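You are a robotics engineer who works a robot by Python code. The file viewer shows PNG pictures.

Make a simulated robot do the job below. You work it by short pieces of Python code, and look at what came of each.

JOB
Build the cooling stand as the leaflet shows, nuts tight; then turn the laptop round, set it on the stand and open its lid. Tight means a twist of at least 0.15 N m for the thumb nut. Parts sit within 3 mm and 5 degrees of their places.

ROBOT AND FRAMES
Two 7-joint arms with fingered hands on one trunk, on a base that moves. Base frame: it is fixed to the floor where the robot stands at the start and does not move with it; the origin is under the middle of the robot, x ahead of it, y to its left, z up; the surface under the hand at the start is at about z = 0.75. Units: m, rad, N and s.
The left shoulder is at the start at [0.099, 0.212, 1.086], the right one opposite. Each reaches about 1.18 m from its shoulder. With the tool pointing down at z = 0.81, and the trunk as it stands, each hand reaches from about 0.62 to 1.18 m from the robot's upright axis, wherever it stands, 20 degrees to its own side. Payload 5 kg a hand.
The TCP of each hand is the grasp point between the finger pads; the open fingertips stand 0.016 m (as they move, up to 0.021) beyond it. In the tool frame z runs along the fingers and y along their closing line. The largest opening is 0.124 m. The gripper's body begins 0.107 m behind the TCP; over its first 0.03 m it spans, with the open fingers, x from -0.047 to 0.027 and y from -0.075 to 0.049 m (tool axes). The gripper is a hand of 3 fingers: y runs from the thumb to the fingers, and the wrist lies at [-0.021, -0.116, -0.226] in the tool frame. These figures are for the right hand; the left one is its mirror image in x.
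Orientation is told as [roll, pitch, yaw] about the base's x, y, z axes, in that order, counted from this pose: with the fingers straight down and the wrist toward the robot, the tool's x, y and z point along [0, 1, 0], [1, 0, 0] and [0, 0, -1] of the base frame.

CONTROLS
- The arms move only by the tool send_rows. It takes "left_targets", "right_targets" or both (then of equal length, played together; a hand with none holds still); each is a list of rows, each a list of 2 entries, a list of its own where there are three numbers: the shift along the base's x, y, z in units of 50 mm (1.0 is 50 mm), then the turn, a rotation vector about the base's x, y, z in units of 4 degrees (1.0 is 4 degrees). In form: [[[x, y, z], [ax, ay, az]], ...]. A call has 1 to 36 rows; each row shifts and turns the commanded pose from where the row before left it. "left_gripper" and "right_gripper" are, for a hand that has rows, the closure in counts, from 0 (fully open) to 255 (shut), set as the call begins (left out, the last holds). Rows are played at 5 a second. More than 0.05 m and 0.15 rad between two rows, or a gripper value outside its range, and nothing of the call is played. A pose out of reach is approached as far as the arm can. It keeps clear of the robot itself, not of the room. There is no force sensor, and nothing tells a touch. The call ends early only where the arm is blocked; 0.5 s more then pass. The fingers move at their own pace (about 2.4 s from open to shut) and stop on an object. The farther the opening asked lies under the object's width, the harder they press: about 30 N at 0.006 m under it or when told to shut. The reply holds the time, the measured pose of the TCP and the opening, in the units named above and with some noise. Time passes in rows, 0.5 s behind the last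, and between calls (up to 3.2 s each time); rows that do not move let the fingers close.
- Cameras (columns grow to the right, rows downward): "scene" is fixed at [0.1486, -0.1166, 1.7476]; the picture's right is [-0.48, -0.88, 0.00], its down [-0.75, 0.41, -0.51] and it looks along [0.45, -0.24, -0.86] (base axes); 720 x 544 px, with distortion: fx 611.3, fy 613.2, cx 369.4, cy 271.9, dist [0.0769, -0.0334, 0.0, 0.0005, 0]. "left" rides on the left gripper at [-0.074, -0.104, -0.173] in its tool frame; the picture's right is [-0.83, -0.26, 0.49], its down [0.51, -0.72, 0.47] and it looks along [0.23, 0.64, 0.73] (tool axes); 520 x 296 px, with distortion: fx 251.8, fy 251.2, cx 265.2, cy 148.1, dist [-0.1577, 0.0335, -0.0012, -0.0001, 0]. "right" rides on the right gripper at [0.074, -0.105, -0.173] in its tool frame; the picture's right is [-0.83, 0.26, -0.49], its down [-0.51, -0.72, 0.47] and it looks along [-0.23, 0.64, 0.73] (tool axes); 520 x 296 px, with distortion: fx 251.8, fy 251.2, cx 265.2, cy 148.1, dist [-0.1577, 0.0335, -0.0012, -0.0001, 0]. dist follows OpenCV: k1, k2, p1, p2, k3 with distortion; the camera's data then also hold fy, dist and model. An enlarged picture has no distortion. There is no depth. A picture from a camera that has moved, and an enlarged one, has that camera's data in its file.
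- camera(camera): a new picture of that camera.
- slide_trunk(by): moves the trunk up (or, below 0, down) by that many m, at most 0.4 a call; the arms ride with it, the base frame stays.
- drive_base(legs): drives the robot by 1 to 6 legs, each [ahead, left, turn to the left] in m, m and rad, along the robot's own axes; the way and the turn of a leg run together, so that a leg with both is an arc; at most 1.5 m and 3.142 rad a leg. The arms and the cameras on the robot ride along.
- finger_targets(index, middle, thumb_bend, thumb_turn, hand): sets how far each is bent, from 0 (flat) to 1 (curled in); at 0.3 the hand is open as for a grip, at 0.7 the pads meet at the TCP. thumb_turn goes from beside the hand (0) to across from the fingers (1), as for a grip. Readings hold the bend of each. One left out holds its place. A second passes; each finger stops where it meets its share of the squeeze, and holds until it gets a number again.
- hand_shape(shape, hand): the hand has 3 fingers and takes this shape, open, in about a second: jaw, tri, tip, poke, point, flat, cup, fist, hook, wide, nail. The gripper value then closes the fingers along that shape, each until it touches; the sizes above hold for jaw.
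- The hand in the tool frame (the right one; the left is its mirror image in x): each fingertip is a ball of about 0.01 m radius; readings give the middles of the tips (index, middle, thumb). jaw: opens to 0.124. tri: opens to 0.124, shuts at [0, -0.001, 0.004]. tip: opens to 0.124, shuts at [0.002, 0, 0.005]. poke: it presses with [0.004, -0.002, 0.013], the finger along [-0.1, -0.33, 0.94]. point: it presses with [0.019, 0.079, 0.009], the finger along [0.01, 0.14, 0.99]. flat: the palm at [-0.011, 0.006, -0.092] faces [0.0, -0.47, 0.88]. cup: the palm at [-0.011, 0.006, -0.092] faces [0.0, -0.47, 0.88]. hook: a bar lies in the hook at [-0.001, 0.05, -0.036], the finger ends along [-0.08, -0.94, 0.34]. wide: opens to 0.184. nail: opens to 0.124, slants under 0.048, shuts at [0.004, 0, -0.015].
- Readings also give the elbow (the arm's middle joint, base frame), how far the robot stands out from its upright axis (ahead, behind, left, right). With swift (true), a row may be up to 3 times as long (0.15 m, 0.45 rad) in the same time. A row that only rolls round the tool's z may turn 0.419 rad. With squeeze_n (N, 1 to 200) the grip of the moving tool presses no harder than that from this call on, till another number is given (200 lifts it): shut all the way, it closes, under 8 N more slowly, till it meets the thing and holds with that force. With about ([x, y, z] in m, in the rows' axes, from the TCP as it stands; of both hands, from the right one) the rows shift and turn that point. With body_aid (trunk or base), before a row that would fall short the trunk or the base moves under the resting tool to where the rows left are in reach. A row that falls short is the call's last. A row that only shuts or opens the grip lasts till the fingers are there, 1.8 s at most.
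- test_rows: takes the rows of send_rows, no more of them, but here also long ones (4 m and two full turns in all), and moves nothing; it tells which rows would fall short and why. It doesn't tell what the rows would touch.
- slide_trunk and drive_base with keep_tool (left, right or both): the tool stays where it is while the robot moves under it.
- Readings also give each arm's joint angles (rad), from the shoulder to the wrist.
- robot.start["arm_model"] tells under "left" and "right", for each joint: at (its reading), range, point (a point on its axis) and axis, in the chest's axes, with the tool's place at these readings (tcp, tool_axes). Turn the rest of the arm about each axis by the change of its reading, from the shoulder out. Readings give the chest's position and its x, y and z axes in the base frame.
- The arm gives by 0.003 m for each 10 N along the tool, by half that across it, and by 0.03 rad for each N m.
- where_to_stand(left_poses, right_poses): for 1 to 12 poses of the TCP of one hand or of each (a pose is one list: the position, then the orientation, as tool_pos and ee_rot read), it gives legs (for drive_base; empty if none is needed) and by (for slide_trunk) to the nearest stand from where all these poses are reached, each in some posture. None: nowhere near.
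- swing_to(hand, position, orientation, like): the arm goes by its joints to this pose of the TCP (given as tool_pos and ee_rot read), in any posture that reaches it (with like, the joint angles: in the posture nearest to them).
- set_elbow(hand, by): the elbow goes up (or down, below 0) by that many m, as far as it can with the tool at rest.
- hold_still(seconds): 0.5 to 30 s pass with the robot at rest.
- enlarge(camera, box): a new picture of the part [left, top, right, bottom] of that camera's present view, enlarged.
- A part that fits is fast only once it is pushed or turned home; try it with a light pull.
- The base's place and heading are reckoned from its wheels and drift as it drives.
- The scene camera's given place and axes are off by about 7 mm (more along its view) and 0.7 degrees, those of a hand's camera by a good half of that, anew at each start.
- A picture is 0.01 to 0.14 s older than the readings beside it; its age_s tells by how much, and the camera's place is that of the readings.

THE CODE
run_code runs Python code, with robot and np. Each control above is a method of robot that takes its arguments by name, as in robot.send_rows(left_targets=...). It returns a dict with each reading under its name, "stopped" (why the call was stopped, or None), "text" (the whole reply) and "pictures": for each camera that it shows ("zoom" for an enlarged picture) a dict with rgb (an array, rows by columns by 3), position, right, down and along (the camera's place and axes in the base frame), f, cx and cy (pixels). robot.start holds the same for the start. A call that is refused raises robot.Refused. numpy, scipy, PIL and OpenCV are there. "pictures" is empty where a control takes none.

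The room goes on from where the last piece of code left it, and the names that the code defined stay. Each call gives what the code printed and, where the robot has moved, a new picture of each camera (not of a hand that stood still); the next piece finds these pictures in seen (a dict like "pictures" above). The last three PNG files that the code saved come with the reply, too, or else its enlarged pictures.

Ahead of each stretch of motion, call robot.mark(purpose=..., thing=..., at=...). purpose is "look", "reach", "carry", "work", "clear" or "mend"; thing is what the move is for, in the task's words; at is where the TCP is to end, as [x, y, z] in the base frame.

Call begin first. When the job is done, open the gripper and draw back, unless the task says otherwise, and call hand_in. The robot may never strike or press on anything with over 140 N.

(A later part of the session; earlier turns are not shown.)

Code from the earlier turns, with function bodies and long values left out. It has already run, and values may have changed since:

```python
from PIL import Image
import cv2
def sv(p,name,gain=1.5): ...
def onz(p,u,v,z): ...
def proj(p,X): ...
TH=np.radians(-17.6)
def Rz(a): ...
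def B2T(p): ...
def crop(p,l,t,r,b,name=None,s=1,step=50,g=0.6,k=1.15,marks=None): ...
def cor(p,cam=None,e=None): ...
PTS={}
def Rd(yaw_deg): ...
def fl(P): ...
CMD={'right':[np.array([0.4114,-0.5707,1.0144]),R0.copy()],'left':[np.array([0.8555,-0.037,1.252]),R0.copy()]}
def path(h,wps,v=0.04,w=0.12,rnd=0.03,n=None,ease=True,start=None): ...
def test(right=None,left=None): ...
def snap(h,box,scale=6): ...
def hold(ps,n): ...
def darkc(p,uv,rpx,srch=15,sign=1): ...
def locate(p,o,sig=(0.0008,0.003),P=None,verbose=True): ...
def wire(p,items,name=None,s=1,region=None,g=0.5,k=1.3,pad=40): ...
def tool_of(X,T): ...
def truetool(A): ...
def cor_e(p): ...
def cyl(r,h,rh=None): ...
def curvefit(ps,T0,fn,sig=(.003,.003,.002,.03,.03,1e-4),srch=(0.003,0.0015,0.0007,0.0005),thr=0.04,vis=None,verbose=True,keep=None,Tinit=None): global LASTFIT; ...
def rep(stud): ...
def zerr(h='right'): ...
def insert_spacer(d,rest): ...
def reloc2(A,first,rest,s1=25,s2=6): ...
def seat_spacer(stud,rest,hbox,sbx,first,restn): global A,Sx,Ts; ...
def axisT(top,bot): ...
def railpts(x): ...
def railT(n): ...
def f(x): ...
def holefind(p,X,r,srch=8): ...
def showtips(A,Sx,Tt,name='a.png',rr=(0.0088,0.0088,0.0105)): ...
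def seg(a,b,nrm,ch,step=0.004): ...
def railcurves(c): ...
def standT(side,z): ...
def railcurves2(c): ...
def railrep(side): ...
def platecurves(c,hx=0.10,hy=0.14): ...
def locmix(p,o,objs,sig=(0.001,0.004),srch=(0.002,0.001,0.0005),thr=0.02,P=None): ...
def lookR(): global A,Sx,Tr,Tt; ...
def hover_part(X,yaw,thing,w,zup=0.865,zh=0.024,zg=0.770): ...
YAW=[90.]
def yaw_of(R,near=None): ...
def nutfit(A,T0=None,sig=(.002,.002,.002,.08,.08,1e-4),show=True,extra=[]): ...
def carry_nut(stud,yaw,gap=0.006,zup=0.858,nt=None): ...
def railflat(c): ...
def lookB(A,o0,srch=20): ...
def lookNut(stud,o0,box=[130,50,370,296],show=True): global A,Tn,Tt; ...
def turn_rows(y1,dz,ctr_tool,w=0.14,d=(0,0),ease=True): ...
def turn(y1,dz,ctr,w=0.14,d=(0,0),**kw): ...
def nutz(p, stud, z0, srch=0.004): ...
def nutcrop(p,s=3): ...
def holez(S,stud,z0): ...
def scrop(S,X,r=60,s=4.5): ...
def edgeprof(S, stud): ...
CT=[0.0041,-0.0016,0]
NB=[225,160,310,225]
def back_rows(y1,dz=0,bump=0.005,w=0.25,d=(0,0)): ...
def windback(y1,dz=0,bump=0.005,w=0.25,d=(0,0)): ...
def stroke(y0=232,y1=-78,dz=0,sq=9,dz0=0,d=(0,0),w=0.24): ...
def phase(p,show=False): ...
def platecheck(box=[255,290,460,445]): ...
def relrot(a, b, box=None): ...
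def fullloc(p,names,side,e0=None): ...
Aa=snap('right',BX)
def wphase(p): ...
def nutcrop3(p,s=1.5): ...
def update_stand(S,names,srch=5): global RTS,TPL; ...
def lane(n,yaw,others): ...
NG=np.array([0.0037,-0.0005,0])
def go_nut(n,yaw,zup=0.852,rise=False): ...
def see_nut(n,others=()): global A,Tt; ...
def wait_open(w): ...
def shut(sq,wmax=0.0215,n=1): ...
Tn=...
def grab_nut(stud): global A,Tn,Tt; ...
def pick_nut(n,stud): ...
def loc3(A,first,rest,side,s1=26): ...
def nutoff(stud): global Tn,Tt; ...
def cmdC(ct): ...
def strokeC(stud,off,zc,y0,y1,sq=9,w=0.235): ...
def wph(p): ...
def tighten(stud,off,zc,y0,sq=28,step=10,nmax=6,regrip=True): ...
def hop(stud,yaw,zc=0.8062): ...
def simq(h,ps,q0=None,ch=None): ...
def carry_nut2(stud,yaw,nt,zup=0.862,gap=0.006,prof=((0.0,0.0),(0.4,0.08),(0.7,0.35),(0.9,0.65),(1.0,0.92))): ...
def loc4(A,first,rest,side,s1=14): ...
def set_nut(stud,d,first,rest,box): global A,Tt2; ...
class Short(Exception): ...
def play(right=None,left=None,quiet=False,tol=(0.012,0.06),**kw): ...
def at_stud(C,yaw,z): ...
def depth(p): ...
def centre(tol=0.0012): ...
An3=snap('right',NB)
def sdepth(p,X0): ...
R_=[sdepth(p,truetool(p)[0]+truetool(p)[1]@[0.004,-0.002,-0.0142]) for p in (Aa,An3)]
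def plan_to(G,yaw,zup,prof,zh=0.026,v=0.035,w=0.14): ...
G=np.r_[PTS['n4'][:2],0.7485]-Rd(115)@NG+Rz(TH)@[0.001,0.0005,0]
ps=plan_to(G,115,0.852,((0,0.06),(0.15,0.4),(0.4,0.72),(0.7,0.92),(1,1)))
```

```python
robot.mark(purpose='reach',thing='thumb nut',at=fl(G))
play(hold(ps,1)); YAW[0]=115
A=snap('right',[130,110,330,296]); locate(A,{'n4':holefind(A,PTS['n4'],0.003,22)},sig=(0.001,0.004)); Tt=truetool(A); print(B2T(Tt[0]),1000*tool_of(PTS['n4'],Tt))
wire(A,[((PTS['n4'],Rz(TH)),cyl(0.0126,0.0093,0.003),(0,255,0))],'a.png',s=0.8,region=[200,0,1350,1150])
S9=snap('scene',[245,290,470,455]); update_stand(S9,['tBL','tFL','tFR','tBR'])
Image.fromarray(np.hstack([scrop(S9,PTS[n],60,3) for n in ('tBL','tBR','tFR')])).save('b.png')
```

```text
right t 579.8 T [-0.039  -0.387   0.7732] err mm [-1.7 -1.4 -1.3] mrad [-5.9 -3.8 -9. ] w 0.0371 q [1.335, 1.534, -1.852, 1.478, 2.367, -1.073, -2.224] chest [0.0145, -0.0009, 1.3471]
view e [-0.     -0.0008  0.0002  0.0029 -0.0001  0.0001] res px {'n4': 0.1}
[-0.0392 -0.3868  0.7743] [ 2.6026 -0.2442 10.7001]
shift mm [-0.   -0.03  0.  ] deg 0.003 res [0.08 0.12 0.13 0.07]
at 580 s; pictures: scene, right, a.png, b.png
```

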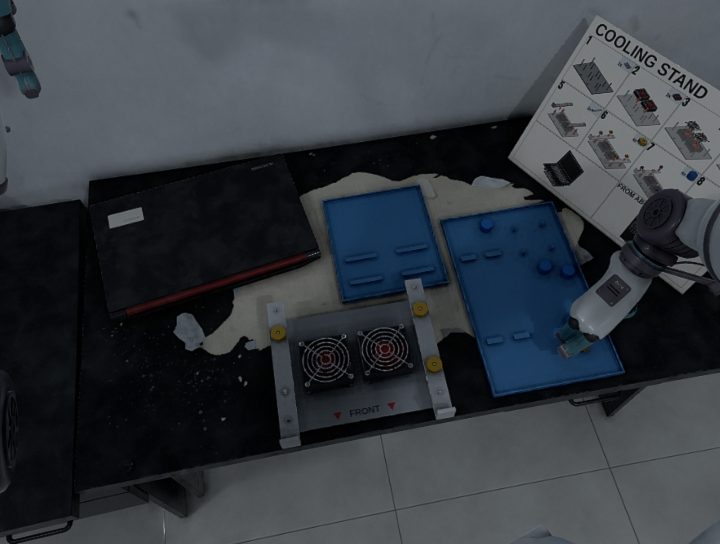

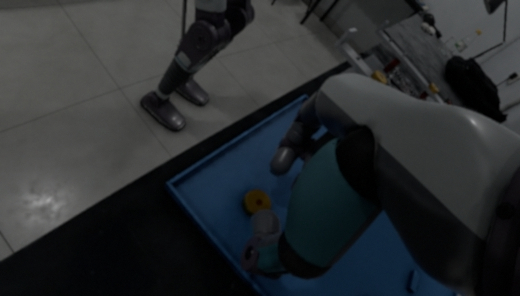

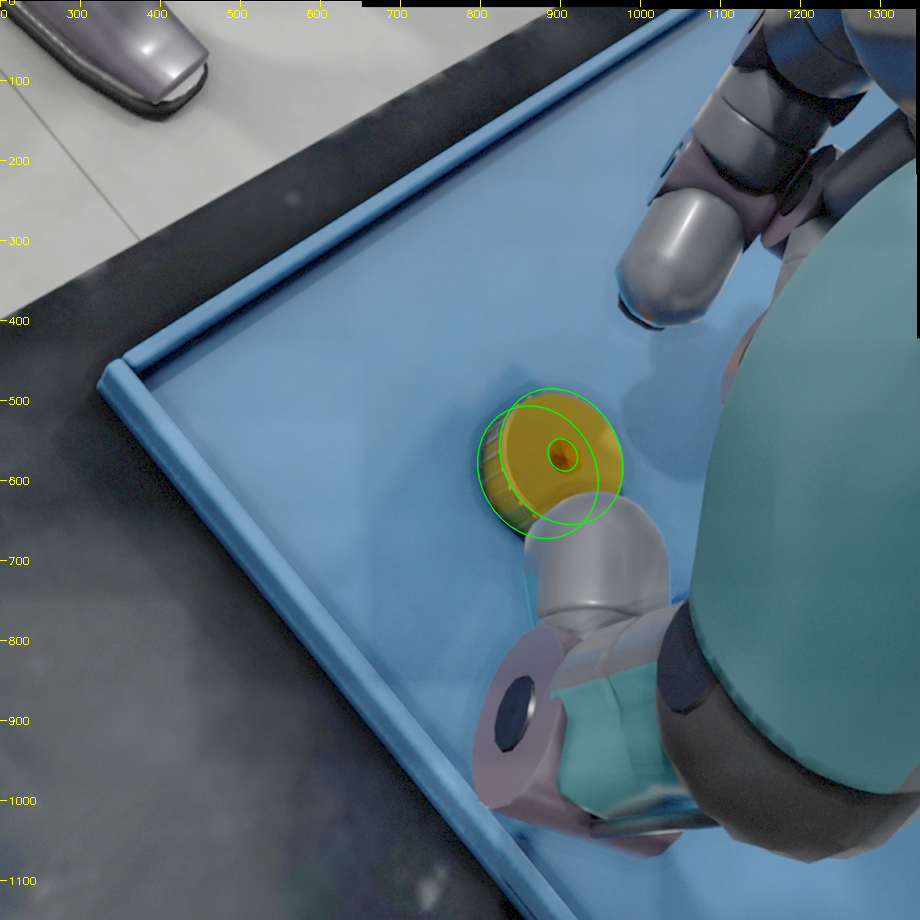

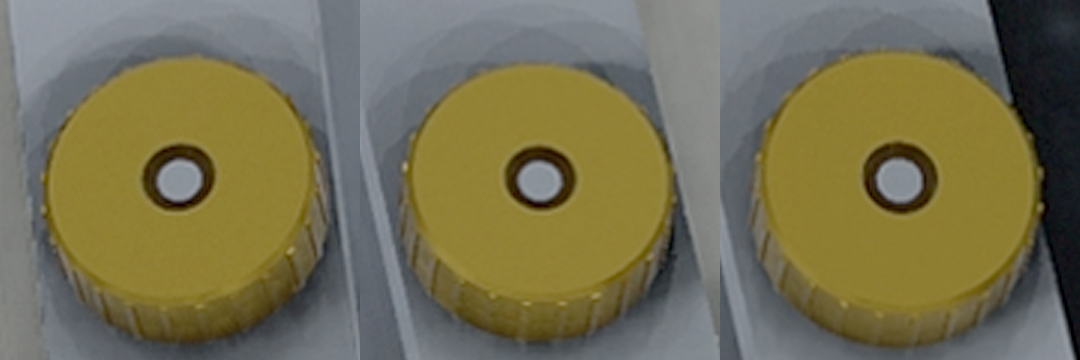

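```python
ok=pick_nut('n4','tFL')
if ok:
    nt=tool_of(Tn[0],Tt)
    ps=carry_nut2('tFL',245,nt,prof=((0.0,0.03),(0.4,0.25),(0.7,0.55),(0.9,0.8),(1.0,0.95))); print(len(ps),test(ps)[:100]); print(simq('right',ps)[::3].round(2))
```

```text
right t 581.1 T [-0.0377 -0.3838  0.7485] err mm [-1.3  1.1  1.1] mrad [-5.4  0.6 -9.6] w 0.0374 q [1.297, 1.491, -1.859, 1.433, 2.402, -1.051, -2.269] chest [0.0154, 0.0017, 1.3473]
z err before -1.3
nut in tool [  3.5025  -2.3746 -14.1901]
shut t 582.6 w 0.0214 [[0.0041, 0.0188, -0.015], [-0.0123, -0.0056, -0.0611], [0.0028, -0.0225, -0.018]]
right t 583.9 T [-0.0384 -0.3859  0.7758] err mm [-2.  -1.   1.4] mrad [-7.6  0.7 -9.6] w 0.019 q [1.316, 1.532, -1.827, 1.478, 2.361, -1.079, -2.224] chest [0.0155, 0.0003, 1.3478]
[[0.0046, 0.0179, -0.0157], [-0.0118, -0.0033, -0.0702], [0.002, -0.0226, -0.0167]]
fit T [-0.0397 -0.3881  0.7879] rot deg [-4.69  3.45 -0.  ] n [54] med res px 0.65
nut in tool mm [  3.5  -0.8 -13.7] axis in tool deg [-5.   2.6]
22 every row is in reach
right fingertips at the last pose, as now bent (base frame): [[0.482, -0.165, 
[[ 1.33  1.55 -1.81  1.5   2.34 -1.1  -2.21]
 [ 1.41  1.59 -1.73  1.68  2.19 -1.21 -2.07]
 [ 1.44  1.47 -1.71  1.81  2.06 -1.27 -2.01]
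 [ 1.48  1.29 -1.7   1.88  1.95 -1.38 -2.02]
 [ 1.51  1.07 -1.72  1.9   1.85 -1.53 -2.12]
 [ 1.55  0.87 -1.75  1.89  1.76 -1.67 -2.27]
 [ 1.58  0.69 -1.8   1.88  1.65 -1.78 -2.47]
 [ 1.55  0.57 -1.86  1.83  1.52 -1.78 -2.64]]
at 584 s; pictures: scene, right, a.png
```

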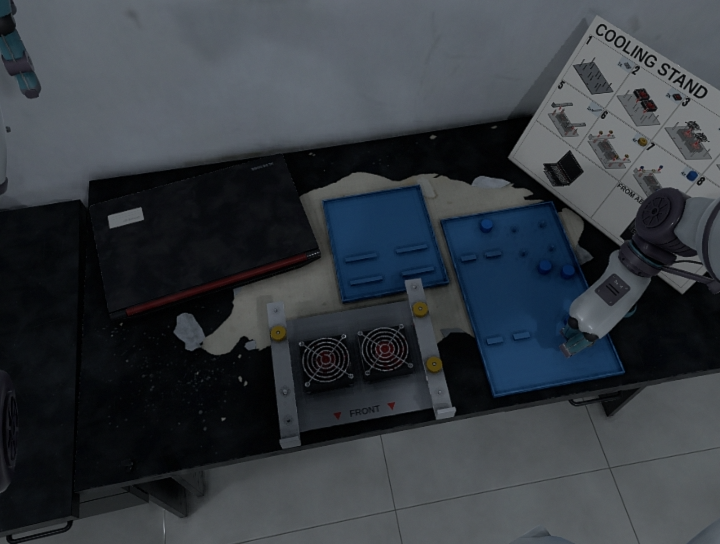

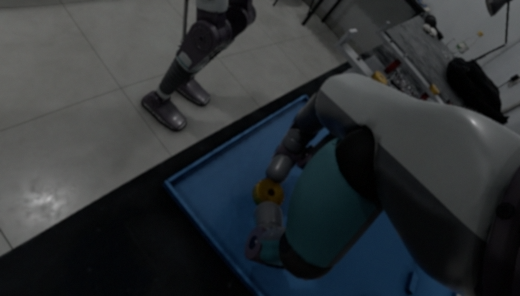

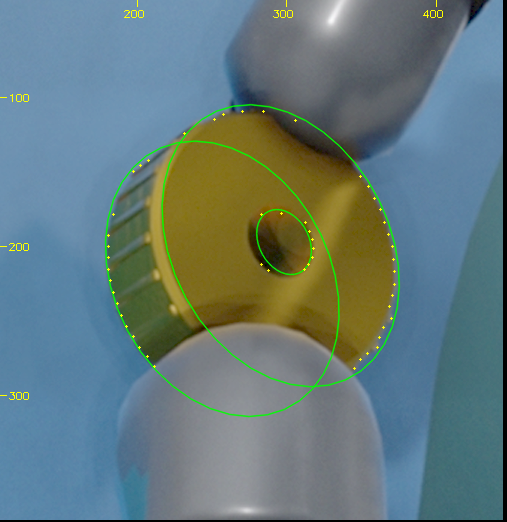

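```python
import inspect
robot.mark(purpose='carry',thing='thumb nut',at=[float(x) for x in ps[-1][0]])
play(hold(ps,1)); YAW[0]=245
A=snap('right',[60,20,400,296]); sv(A,'a.png') if False else None
Image.fromarray(A['rgb']).save('a.png'); print(A['rgb'].shape)
for k in PTS:
    uv=proj(A,PTS[k])
    if 0<uv[0]<A['rgb'].shape[1] and 0<uv[1]<A['rgb'].shape[0]: print(k,np.round(uv))
```

```text
right t 588.9 T [-0.0554  0.1211  0.8221] err mm [-2.2 -1.9  0.3] mrad [ -2.2  -2.3 -11.8] w 0.0187 q [1.562, 0.572, -1.878, 1.833, 1.529, -1.768, -2.621] chest [0.0153, 0.0005, 1.3477]
(1956, 2436, 3)
g1FL [  2. 409.]
g1FR [178. 113.]
g2FL [227.  16.]
p1BL [819. 967.]
p1BR [862. 558.]
p1FL [1314. 1025.]
p1FR [1289.  661.]
p2BL [876. 427.]
p2BR [905. 153.]
p2FL [1281.  540.]
p2FR [1262.  283.]
tBL [ 675. 1150.]
tFL [1483. 1198.]
tFR [1352.  124.]
gBL [ 133. 1138.]
gFL [1724. 1219.]
gFR [1520.  214.]
at 589 s; pictures: scene, right
```

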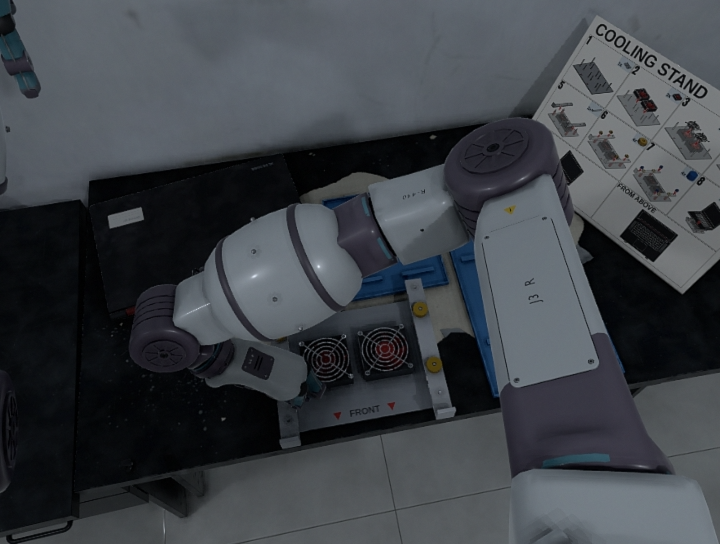

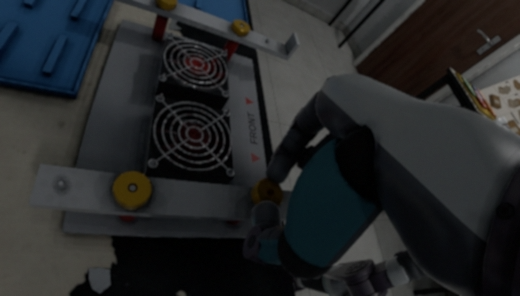

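```python
first=['p1BL','p1FL','p1FR','p1BR']; rest=['p2BL','p2FL','p2FR','p2BR','tBL']
o=loc4(A,first,rest,'L'); d=nutoff('tFL')
Image.fromarray(A['rgb'][900:1600,1100:1900]).save('a.png')
```

```text
e [ 0.0008 -0.0007  0.0004  0.0007  0.0027 -0.0023] n 70 med px 1.2 pts [ 0.6  0.6  0.5  1.2  0.5  0.4  0.4  0.9 -0.1  0.5  0.2  0.5 -0.4 -0.  -0.6 -1.4 -1.   0.9]
e [ 0.0001 -0.0007  0.0004  0.0013  0.0056 -0.0033] n 186 med px 0.61 pts [ 0.4  0.5  0.5  1.6  0.2  0.7  0.1  0.3 -0.5 -0.2 -0.1  0.7 -0.8  0.2 -1.  -2.2 -0.6  0.9]
fit T [-0.0498  0.12    0.8355] rot deg [-0.03 -1.53 -0.  ] n [60] med res px 0.74
nut in tool mm [  4.7  -1.2 -13.3] axis in tool deg [-1.4  1. ]
tool [-0.0546  0.1209  0.8222] nut bottom - stud top [-0.1 -0.2  5.8]
at 589 s; pictures: a.png
```

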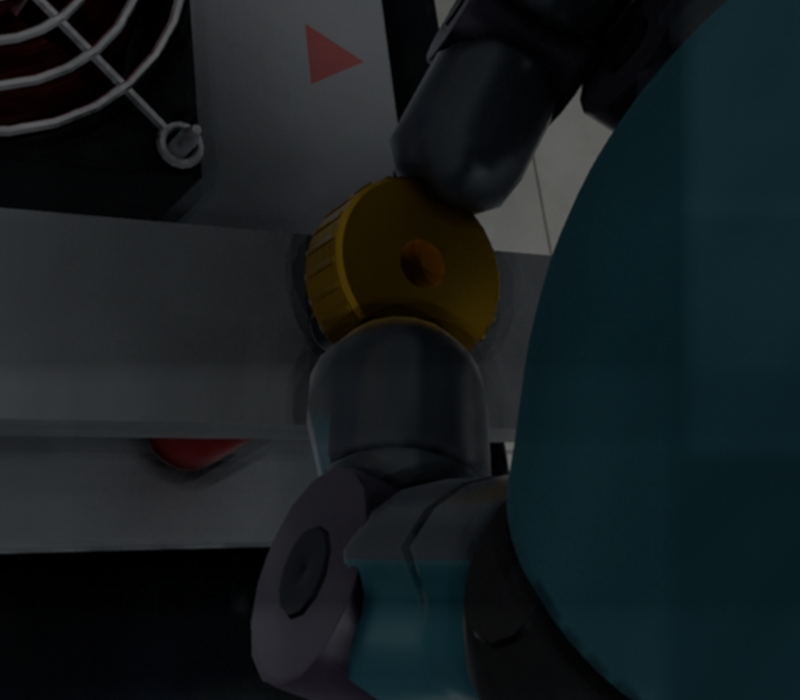

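```python
robot.mark(purpose='carry',thing='thumb nut',at=[float(x) for x in CMD['right'][0]-[0,0,0.0127]])
d=set_nut('tFL',d,first,rest,[60,20,400,296])
```

```text
right t 590.3 T [-0.0546  0.1216  0.8095] err mm [-1.6 -1.6  0.4] mrad [ -0.3  -5.4 -11.8] w 0.0176 q [1.546, 0.567, -1.881, 1.815, 1.515, -1.756, -2.627] chest [0.0144, -0.0018, 1.3469]
[[0.0048, 0.0167, -0.015], [-0.0117, -0.0019, -0.0708], [0.0033, -0.0205, -0.0166]]
e [ 0.0001 -0.0002  0.001   0.0008  0.0036 -0.0015] n 77 med px 1.15 pts [ 0.5  0.3  0.5  1.   0.   0.4  0.5  0.8 -0.2  0.3  0.5  0.3 -0.1  0.  -0.7 -1.  -0.9  1.1]
e [-0.0005 -0.0001  0.0011  0.0014  0.0059 -0.0022] n 203 med px 0.55 pts [ 0.4  0.2  0.7  1.4 -0.   0.6  0.3  0.2 -0.5 -0.3  0.3  0.4 -0.4  0.1 -1.1 -1.7 -0.7  1.3]
fit T [-0.0503  0.1197  0.8247] rot deg [-0.92 -1.29 -0.  ] n [44] med res px 0.51
nut in tool mm [  4.5  -0.2 -13.6] axis in tool deg [-1.6 -0.1]
tool [-0.0544  0.1214  0.8111] nut bottom - stud top [-0.6 -0.5 -5.1]
fit T [-0.0496  0.1202  0.8255] rot deg [-0. -0. -0.] n [50] med res px 1.09
stud axis in tool [ 4.8 -1.  -9.3]
at 590 s; pictures: scene, right, a.png
```

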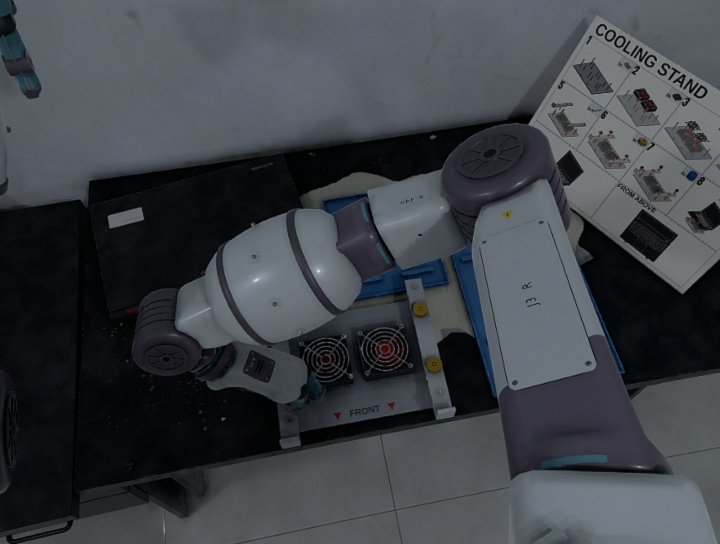

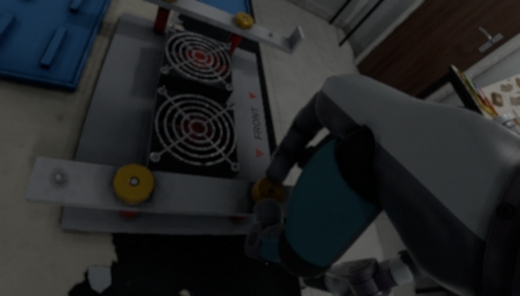

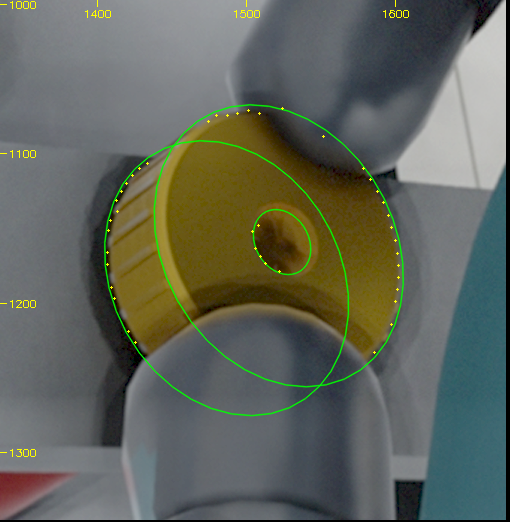

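```python
c0=[0.0045,-0.0012,0]
print('cmd centre - stud',(1000*(Rz(TH).T@(cmdC(c0)-PTS['tFL']))).round(1))
ps=turn_rows(-63,-0.001,c0,0.23); print(len(ps),test(ps)[:200])
```

```text
cmd centre - stud [  1.2   2.2 -11.4]
25 every row is in reach
right fingertips at the last pose, as now bent (base frame): [[0.498, -0.169, 0.824], [0.478, -0.153, 0.88], [0.49, -0.132, 0.826]]
at 590 s; pictures: scene
```

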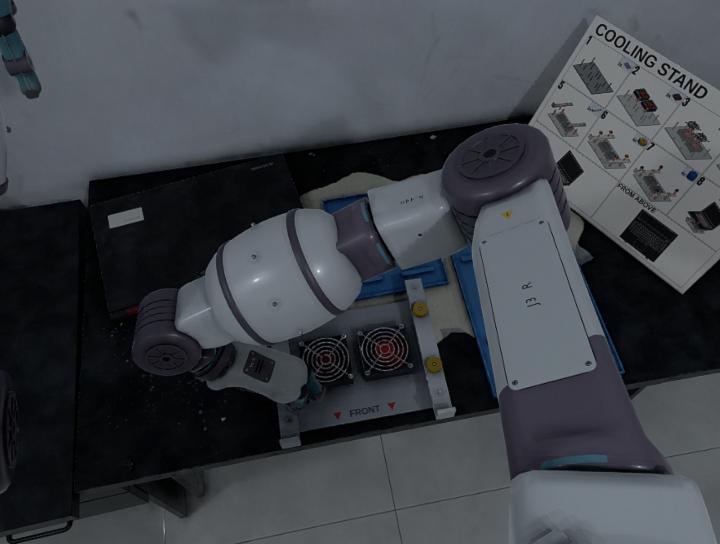

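```python
robot.mark(purpose='work',thing='thumb nut',at=[float(x) for x in PTS['tFL']-[0,0,0.013]])
turn(-63,-0.001,c0,w=0.23,d=(-0.001,-0.0018),right_gripper=255,squeeze_n=8)
b=snap('right',NB); print(phase(b)); Image.fromarray(nutcrop(b,2)).save('a.png')
print('cmd centre - stud',(1000*(Rz(TH).T@(cmdC(CT)-PTS['tFL']))).round(1))
```

```text
right t 596.6 T [-0.0527  0.1182  0.809 ] err mm [0.2 0.7 0.9] mrad [ 8.1 -9.4 -5.4] w 0.0178 q [1.312, 0.646, -1.702, 2.049, 0.812, -2.011, 2.88] chest [0.0153, 0.0006, 1.3448]
tips [[0.0046, 0.018, -0.0155], [-0.0117, -0.0019, -0.0708], [0.0034, -0.0206, -0.0169]]
(np.float64(-0.3), np.float64(4.84), array([  4.8,  -1.1, -14.4]))
cmd centre - stud [ -0.3   0.5 -12.4]
at 597 s; pictures: scene, right, a.png
```

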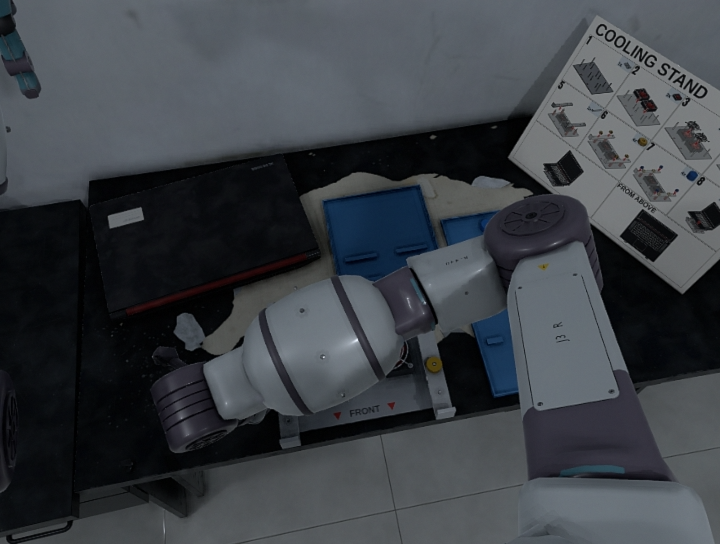

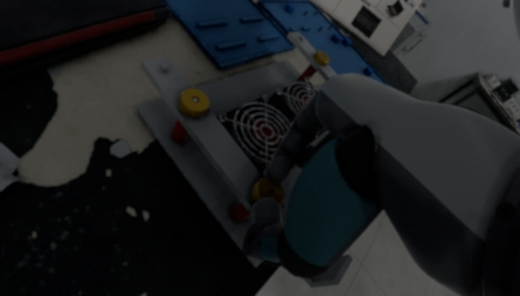

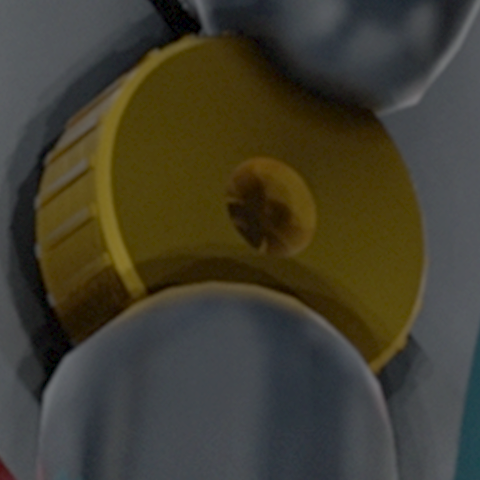

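```python
off=(0.0001,0.0002)
i1=strokeC('tFL',off,0.8074,230,-63)
i2=strokeC('tFL',off,0.8068,230,-63)
Image.fromarray(np.vstack([i1,i2])).save('a.png')
```

```text
right t 604.3 T [-0.0564  0.1209  0.8079] err mm [-2.7 -0.9  0.5] mrad [  4.5  -2.5 -11. ] w 0.0346 q [1.763, 0.504, -2.162, 1.773, 1.796, -1.464, -2.501] chest [0.015, 0.0005, 1.3451]
open: nut in tool [  3.8  -2.1 -14.4]
shut t 606.0 w 0.0182 [[0.0053, 0.0172, -0.0137], [-0.012, -0.005, -0.0653], [0.0031, -0.0218, -0.0168]]
right t 611.5 T [-0.0534  0.1175  0.808 ] err mm [-0.9  0.3  0.6] mrad [  8.9   0.  -10.4] w 0.0169 q [1.307, 0.646, -1.695, 2.042, 0.817, -2.007, 2.875] chest [0.0153, -0.0009, 1.3466]
tips [[0.0047, 0.0156, -0.0142], [-0.0122, -0.002, -0.071], [0.0034, -0.0218, -0.0161]]
right t 619.3 T [-0.0554  0.1219  0.8069] err mm [-1.7  0.   0.1] mrad [-1.   3.5 -8. ] w 0.0353 q [1.756, 0.503, -2.157, 1.768, 1.796, -1.475, -2.503] chest [0.0148, -0.0005, 1.3466]
open: nut in tool [  4.   -2.2 -14.5]
shut t 621.0 w 0.019 [[0.005, 0.0166, -0.0154], [-0.0122, -0.0048, -0.0661], [0.0027, -0.0239, -0.017]]
right t 626.5 T [-0.0542  0.1166  0.8066] err mm [-1.7 -0.5 -0.2] mrad [  1.8  -3.6 -14.4] w 0.0172 q [1.306, 0.642, -1.695, 2.04, 0.815, -2.016, 2.88] chest [0.0157, -0.001, 1.3463]
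tips [[0.0045, 0.0168, -0.0136], [-0.0119, -0.0033, -0.0711], [0.0036, -0.0216, -0.0166]]
at 627 s; pictures: scene, a.png
```

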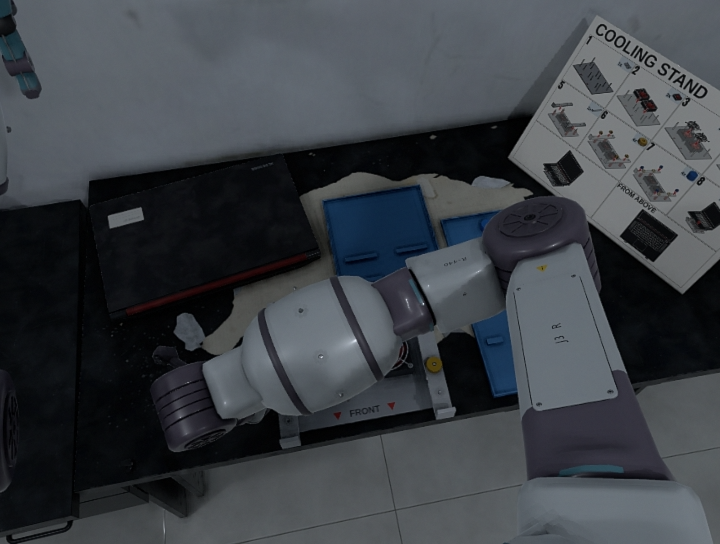

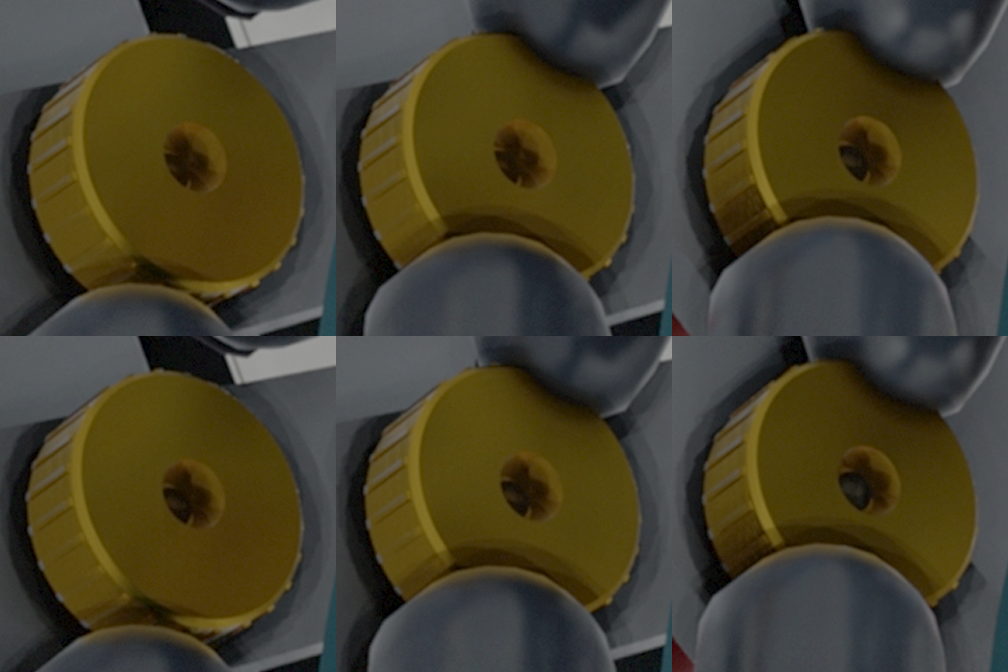

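```python
off=(0.0004,0.0002)
i1=strokeC('tFL',off,0.8064,230,-63)
i2=strokeC('tFL',off,0.8062,230,-63)
Image.fromarray(np.vstack([i1,i2])).save('a.png')
```

```text
right t 634.3 T [-0.0554  0.1211  0.8069] err mm [-2.  -0.7  0.5] mrad [ 3.7 -1.8 -9. ] w 0.0356 q [1.759, 0.503, -2.164, 1.77, 1.794, -1.464, -2.505] chest [0.0154, 0.0002, 1.3476]
open: nut in tool [  4.   -1.8 -14.7]
shut t 636.0 w 0.0178 [[0.005, 0.0172, -0.0144], [-0.0119, -0.0045, -0.0645], [0.0028, -0.0231, -0.0159]]
right t 641.5 T [-0.0525  0.1171  0.807 ] err mm [-0.3 -0.   0.6] mrad [  8.5  -1.3 -14.4] w 0.0162 q [1.302, 0.648, -1.693, 2.04, 0.815, -2.005, 2.876] chest [0.0155, 0.0001, 1.3478]
tips [[0.0053, 0.0165, -0.0135], [-0.0125, -0.0032, -0.0712], [0.0034, -0.0212, -0.0165]]
right t 649.1 T [-0.055   0.1208  0.8068] err mm [-1.6 -1.1  0.6] mrad [  1.6  -2.7 -16. ] w 0.0351 q [1.754, 0.504, -2.159, 1.768, 1.794, -1.468, -2.499] chest [0.0151, 0.0003, 1.3478]
open: nut in tool [  4.   -2.5 -14.5]
shut t 650.9 w 0.0188 [[0.0043, 0.0175, -0.0153], [-0.0128, -0.0046, -0.0658], [0.0029, -0.0226, -0.0174]]
right t 656.4 T [-0.0536  0.1158  0.8067] err mm [-1.4 -1.3  0.5] mrad [  4.9  -3.1 -12.4] w 0.018 q [1.304, 0.646, -1.696, 2.04, 0.817, -2.009, 2.876] chest [0.0153, -0.0002, 1.3478]
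tips [[0.0047, 0.0165, -0.0138], [-0.0131, -0.0029, -0.0707], [0.0036, -0.0218, -0.0169]]
at 656 s; pictures: scene, a.png
```

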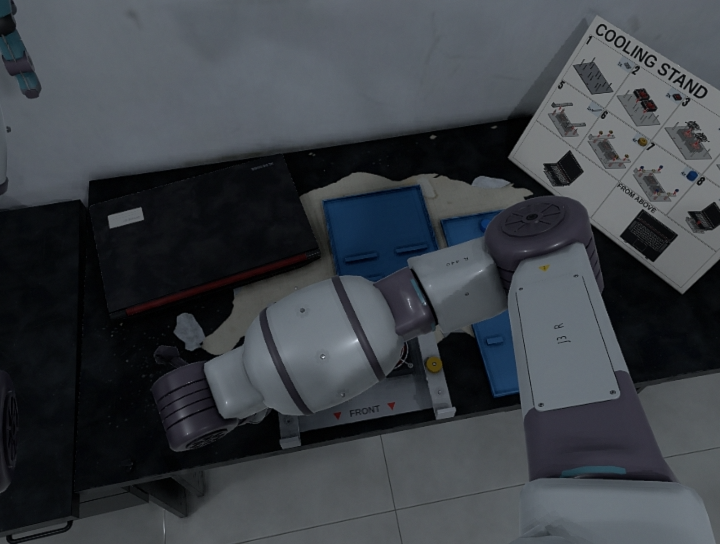

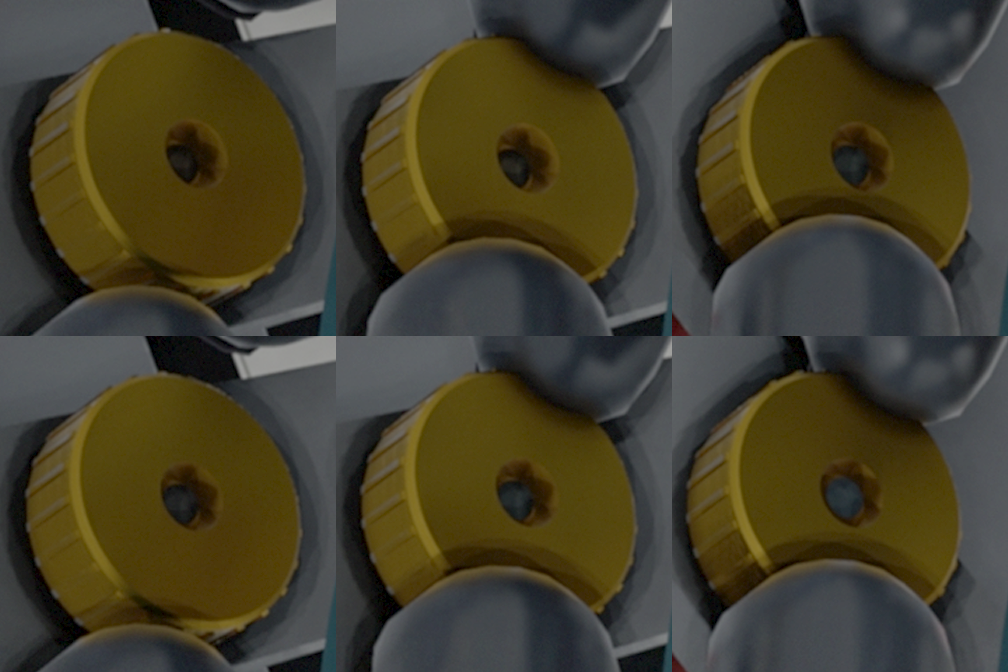

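```python
i1=strokeC('tFL',off,0.8062,232,0)
b=snap('right',NB); print(wph(b))
T=truetool(b); r=sdepth(b,T[0]+T[1]@[0.0045,-0.0012,-0.0145]); print(r[:3])
Image.fromarray(i1).save('a.png'); Image.fromarray(r[3]).save('b.png')
```

```text
right t 664.3 T [-0.0557  0.1203  0.8071] err mm [-2.2 -1.4  0.9] mrad [  7.3  -2.  -18.9] w 0.0358 q [1.759, 0.499, -2.169, 1.773, 1.782, -1.464, -2.52] chest [0.0152, 0.0001, 1.3481]
open: nut in tool [  3.5  -2.6 -14.4]
shut t 666.2 w 0.0165 [[0.0049, 0.0157, -0.014], [-0.0126, -0.0037, -0.065], [0.0035, -0.0226, -0.0161]]
right t 670.8 T [-0.0485  0.1167  0.8063] err mm [-0.9  0.4  0.1] mrad [ 10.    4.9 -12.9] w 0.0158 q [1.049, 0.902, -1.506, 2.241, 0.204, -1.531, 1.749] chest [0.0161, 0.0008, 1.3469]
tips [[0.0046, 0.0164, -0.0137], [-0.0123, -0.002, -0.0713], [0.0031, -0.0209, -0.0165]]
(np.float64(7.26033233093001), np.float64(1.85), array([  4.2,  -2.9, -14.6]))
(np.float64(0.32), 35, 60)
at 671 s; pictures: scene, right, a.png, b.png
```

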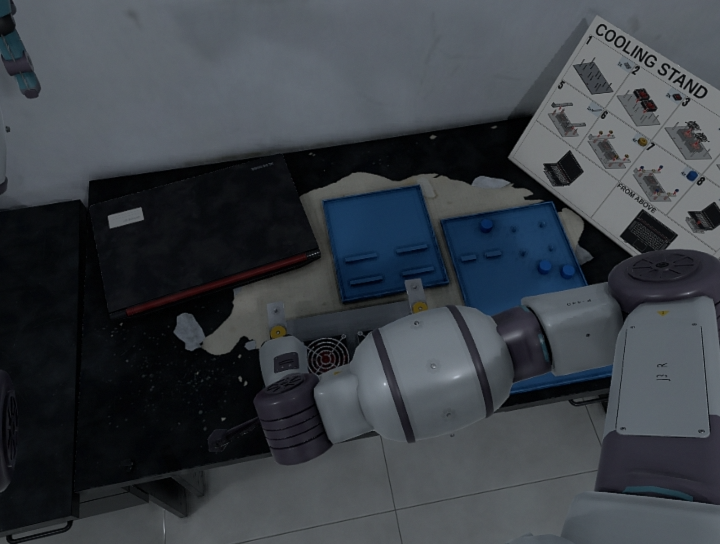

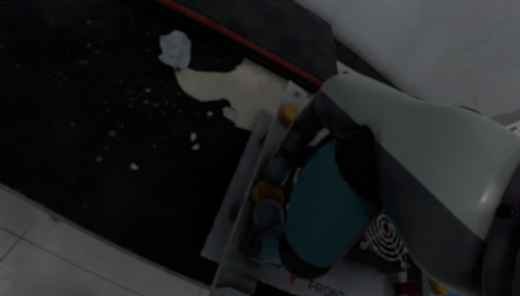

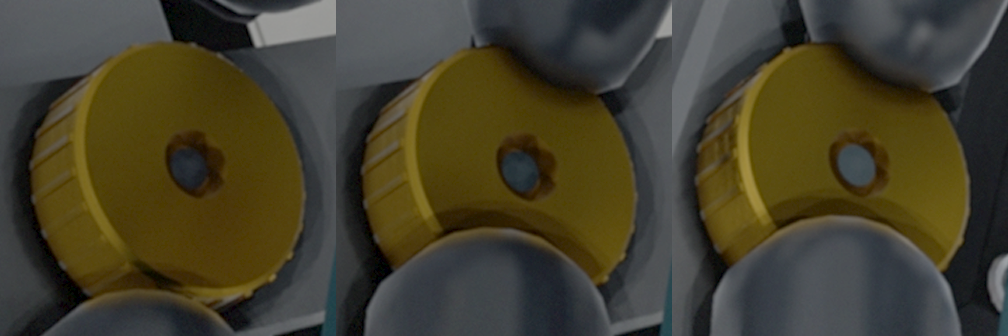

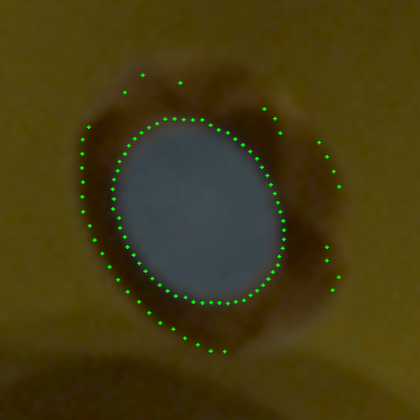

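```python
centre(); shut(28); print(tighten('tFL',None,None,None,regrip=False))
```

```text
centring error mm [ 0.2 -1.1  0. ] n 57
shut t 671.4 w 0.0156 [[0.0051, 0.0156, -0.0142], [-0.0125, -0.0036, -0.0692], [0.0031, -0.0204, -0.0172]]
start (np.float64(6.217628110443088), np.float64(2.06), array([  4.4,  -2.9, -14.5]))
-10 nut moved 3.4 mag 1.56 in tool [  5.4  -3.3 -14.4] x index/thumb 0.0077 0.0022 w 0.0143 zerr 1.1
-20 nut moved 8.8 mag 2.62 in tool [  5.6  -3.2 -14.3] x index/thumb 0.0077 0.0039 w 0.0141 zerr 1.4
-30 nut moved 10.2 mag 2.91 in tool [  5.6  -3.3 -14.5] x index/thumb 0.0077 0.0039 w 0.0136 zerr 2.2
-40 nut moved 10.0 mag 3.96 in tool [  5.9  -3.2 -14.6] x index/thumb 0.0077 0.0039 w 0.0137 zerr 1.6
-50 nut moved 9.2 mag 4.26 in tool [  5.8  -3.4 -14.6] x index/thumb 0.0086 0.0039 w 0.0137 zerr 0.5
-60 nut moved 9.7 mag 4.53 in tool [  5.8  -3.6 -14.5] x index/thumb 0.0086 0.0024 w 0.0136 zerr 1.6
(False, np.float64(51.30327270922335))
at 676 s; pictures: scene, right, b.png, a.png
```

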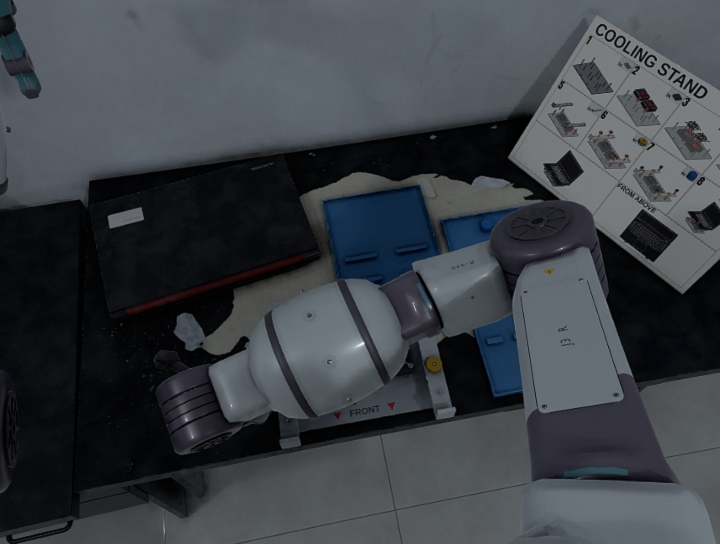

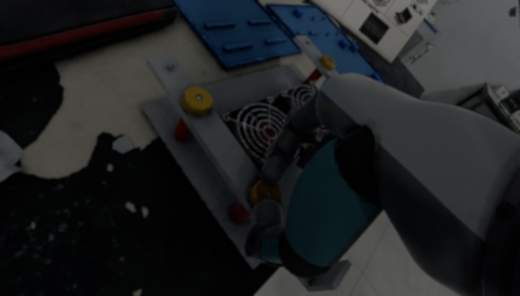

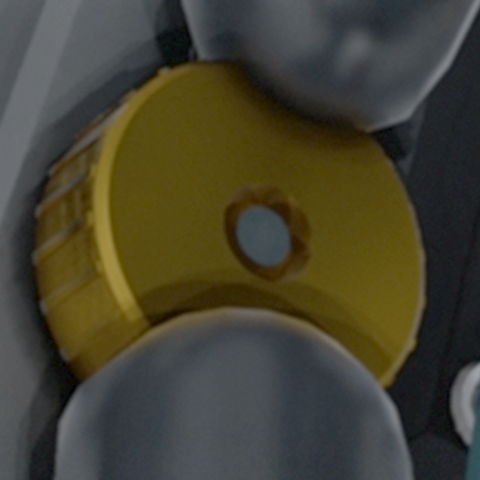

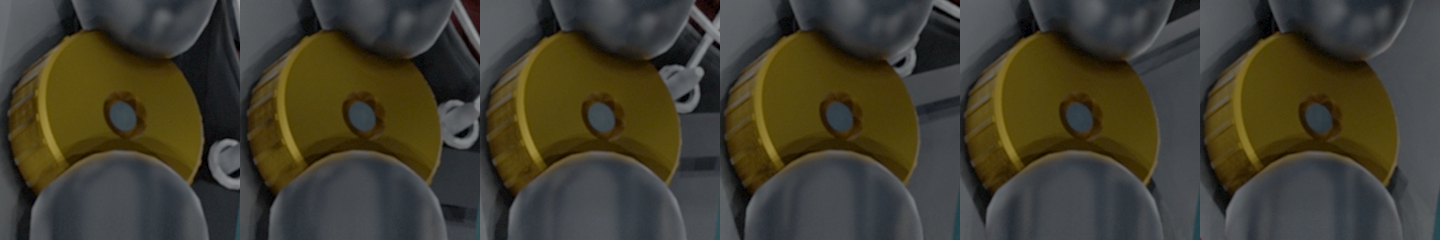

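```python
e=Rz(TH).T@(PTS['tFL']+Rz(TH)@[0.0003,0.0001,0]-cmdC(CT))
ps=back_rows(50,0.8058-CMD['right'][0][2],0.005,0.245,e[:2]); print(test(ps)[:100])
wait_open(0.035); play(ps); YAW[0]=50
centre(); shut(28); print(tighten('tFL',None,None,None,regrip=False,nmax=10))
```

```text
every row is in reach
right fingertips at the last pose, as now bent (base frame): [[0.506, -0.14, 0
right t 680.4 T [-0.047   0.1199  0.8069] err mm [-1.9  1.   1.1] mrad [  3.6  -0.4 -14.6] w 0.0356 q [1.656, 0.986, -2.183, 2.187, 0.243, -0.724, 1.335] chest [0.0145, 0.0016, 1.3476]
centring error mm [ 5.5 -5.1  0. ] n 7
shut t 683.6 w 0.0207 [[0.0051, 0.0224, -0.014], [-0.0128, -0.0042, -0.0672], [0.004, -0.0176, -0.0185]]
start (np.float64(12.92118160974622), np.float64(0.38), array([  5.1,  -3.3, -14.7]))
40 nut moved 7.0 mag 1.49 in tool [  4.6  -0.8 -14.8] x index/thumb 0.0041 0.0005 w 0.0192 zerr 1.6
30 nut moved 11.2 mag 0.38 in tool [  5.1  -1.2 -14.8] x index/thumb 0.0041 0.0005 w 0.0187 zerr 1.8
20 nut moved 2.7 mag 0.43 in tool [  5.4  -1.5 -14.8] x index/thumb 0.0041 0.0003 w 0.0191 zerr 1.8
10 nut moved 7.0 mag 1.24 in tool [  6.3  -1.9 -14.8] x index/thumb 0.0041 0.0016 w 0.0192 zerr 2.0
0 nut moved 8.1 mag 0.24 in tool [  3.4  -1.3 -14.8] x index/thumb 0.0041 0.0004 w 0.0192 zerr 1.2
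-10 nut moved 6.0 mag 0.09 in tool [  3.3  -1.6 -14.8] x index/thumb 0.0041 0.0015 w 0.0196 zerr 1.3
-20 nut moved 12.2 mag 4.97 in tool [  2.2  -0.8 -15.1] x index/thumb 0.006 0.003 w 0.0196 zerr 2.6
-30 nut moved 1.0 mag 3.22 in tool [  3.5   0.8 -14.4] x index/thumb 0.0052 0.0047 w 0.0198 zerr 1.0
-40 nut moved -1.3 mag 3.68 in tool [  3.4  -0.1 -14.5] x index/thumb 0.0052 0.0018 w 0.0192 zerr 1.3
(True, np.float64(53.95223292235612))
at 691 s; pictures: scene, right, b.png, a.png
```

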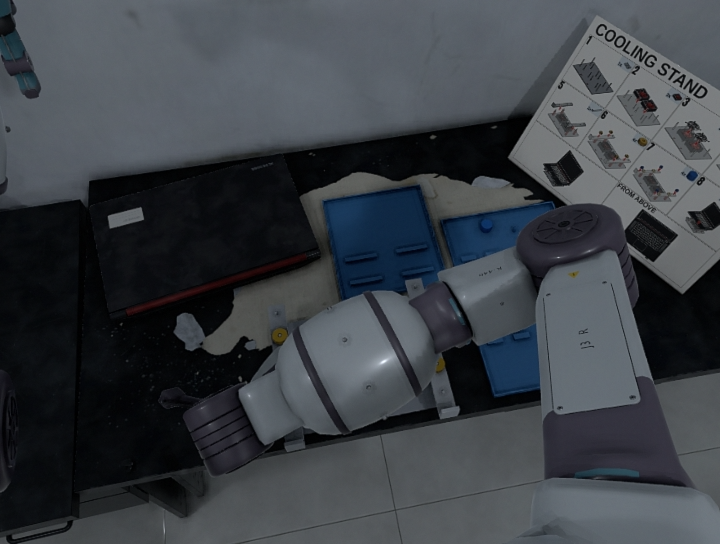

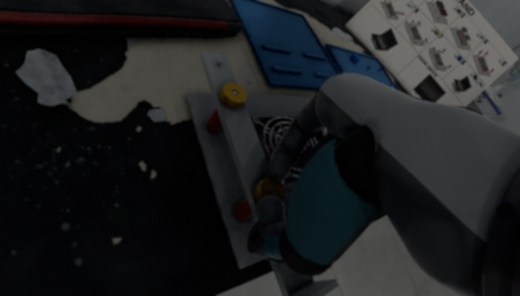

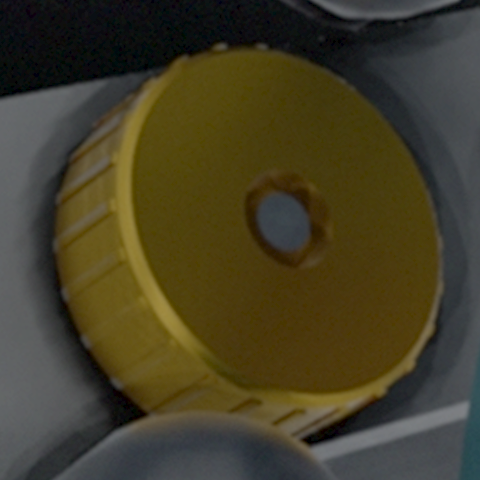

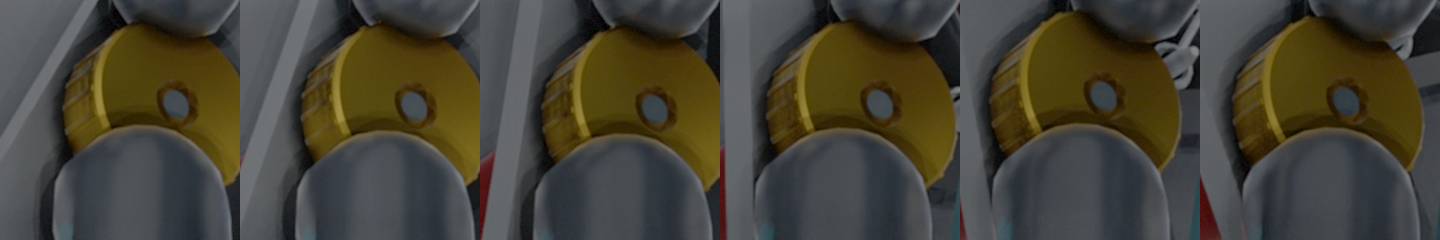

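```python
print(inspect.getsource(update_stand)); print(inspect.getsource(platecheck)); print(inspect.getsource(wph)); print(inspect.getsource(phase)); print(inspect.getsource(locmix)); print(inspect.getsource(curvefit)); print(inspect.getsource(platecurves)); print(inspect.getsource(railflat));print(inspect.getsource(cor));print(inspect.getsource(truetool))
S=snap('scene',[250,260,480,460]); Image.fromarray(S['rgb']).save('a.png')
```

```text
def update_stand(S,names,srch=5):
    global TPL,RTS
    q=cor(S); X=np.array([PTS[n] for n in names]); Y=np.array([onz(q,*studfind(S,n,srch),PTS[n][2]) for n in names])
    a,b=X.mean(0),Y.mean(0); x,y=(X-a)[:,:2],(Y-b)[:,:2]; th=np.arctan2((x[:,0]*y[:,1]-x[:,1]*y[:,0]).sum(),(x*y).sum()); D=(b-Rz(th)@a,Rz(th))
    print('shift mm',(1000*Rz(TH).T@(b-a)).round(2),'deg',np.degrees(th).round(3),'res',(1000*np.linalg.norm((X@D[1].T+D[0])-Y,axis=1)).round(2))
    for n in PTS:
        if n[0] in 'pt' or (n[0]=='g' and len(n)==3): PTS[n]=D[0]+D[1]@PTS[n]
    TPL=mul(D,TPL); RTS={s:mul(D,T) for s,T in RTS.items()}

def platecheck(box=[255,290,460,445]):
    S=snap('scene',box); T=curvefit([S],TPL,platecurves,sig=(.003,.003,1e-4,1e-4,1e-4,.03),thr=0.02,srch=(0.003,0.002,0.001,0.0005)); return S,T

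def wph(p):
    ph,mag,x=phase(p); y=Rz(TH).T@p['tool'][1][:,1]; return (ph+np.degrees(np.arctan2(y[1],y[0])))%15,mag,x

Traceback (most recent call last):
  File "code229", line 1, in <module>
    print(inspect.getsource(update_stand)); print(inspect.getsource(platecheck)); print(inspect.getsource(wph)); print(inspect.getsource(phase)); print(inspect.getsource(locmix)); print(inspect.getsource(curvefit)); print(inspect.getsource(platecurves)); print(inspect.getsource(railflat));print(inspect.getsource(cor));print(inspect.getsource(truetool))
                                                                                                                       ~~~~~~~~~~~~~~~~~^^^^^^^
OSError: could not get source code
at 691 s; pictures: none, as the robot has not moved
```

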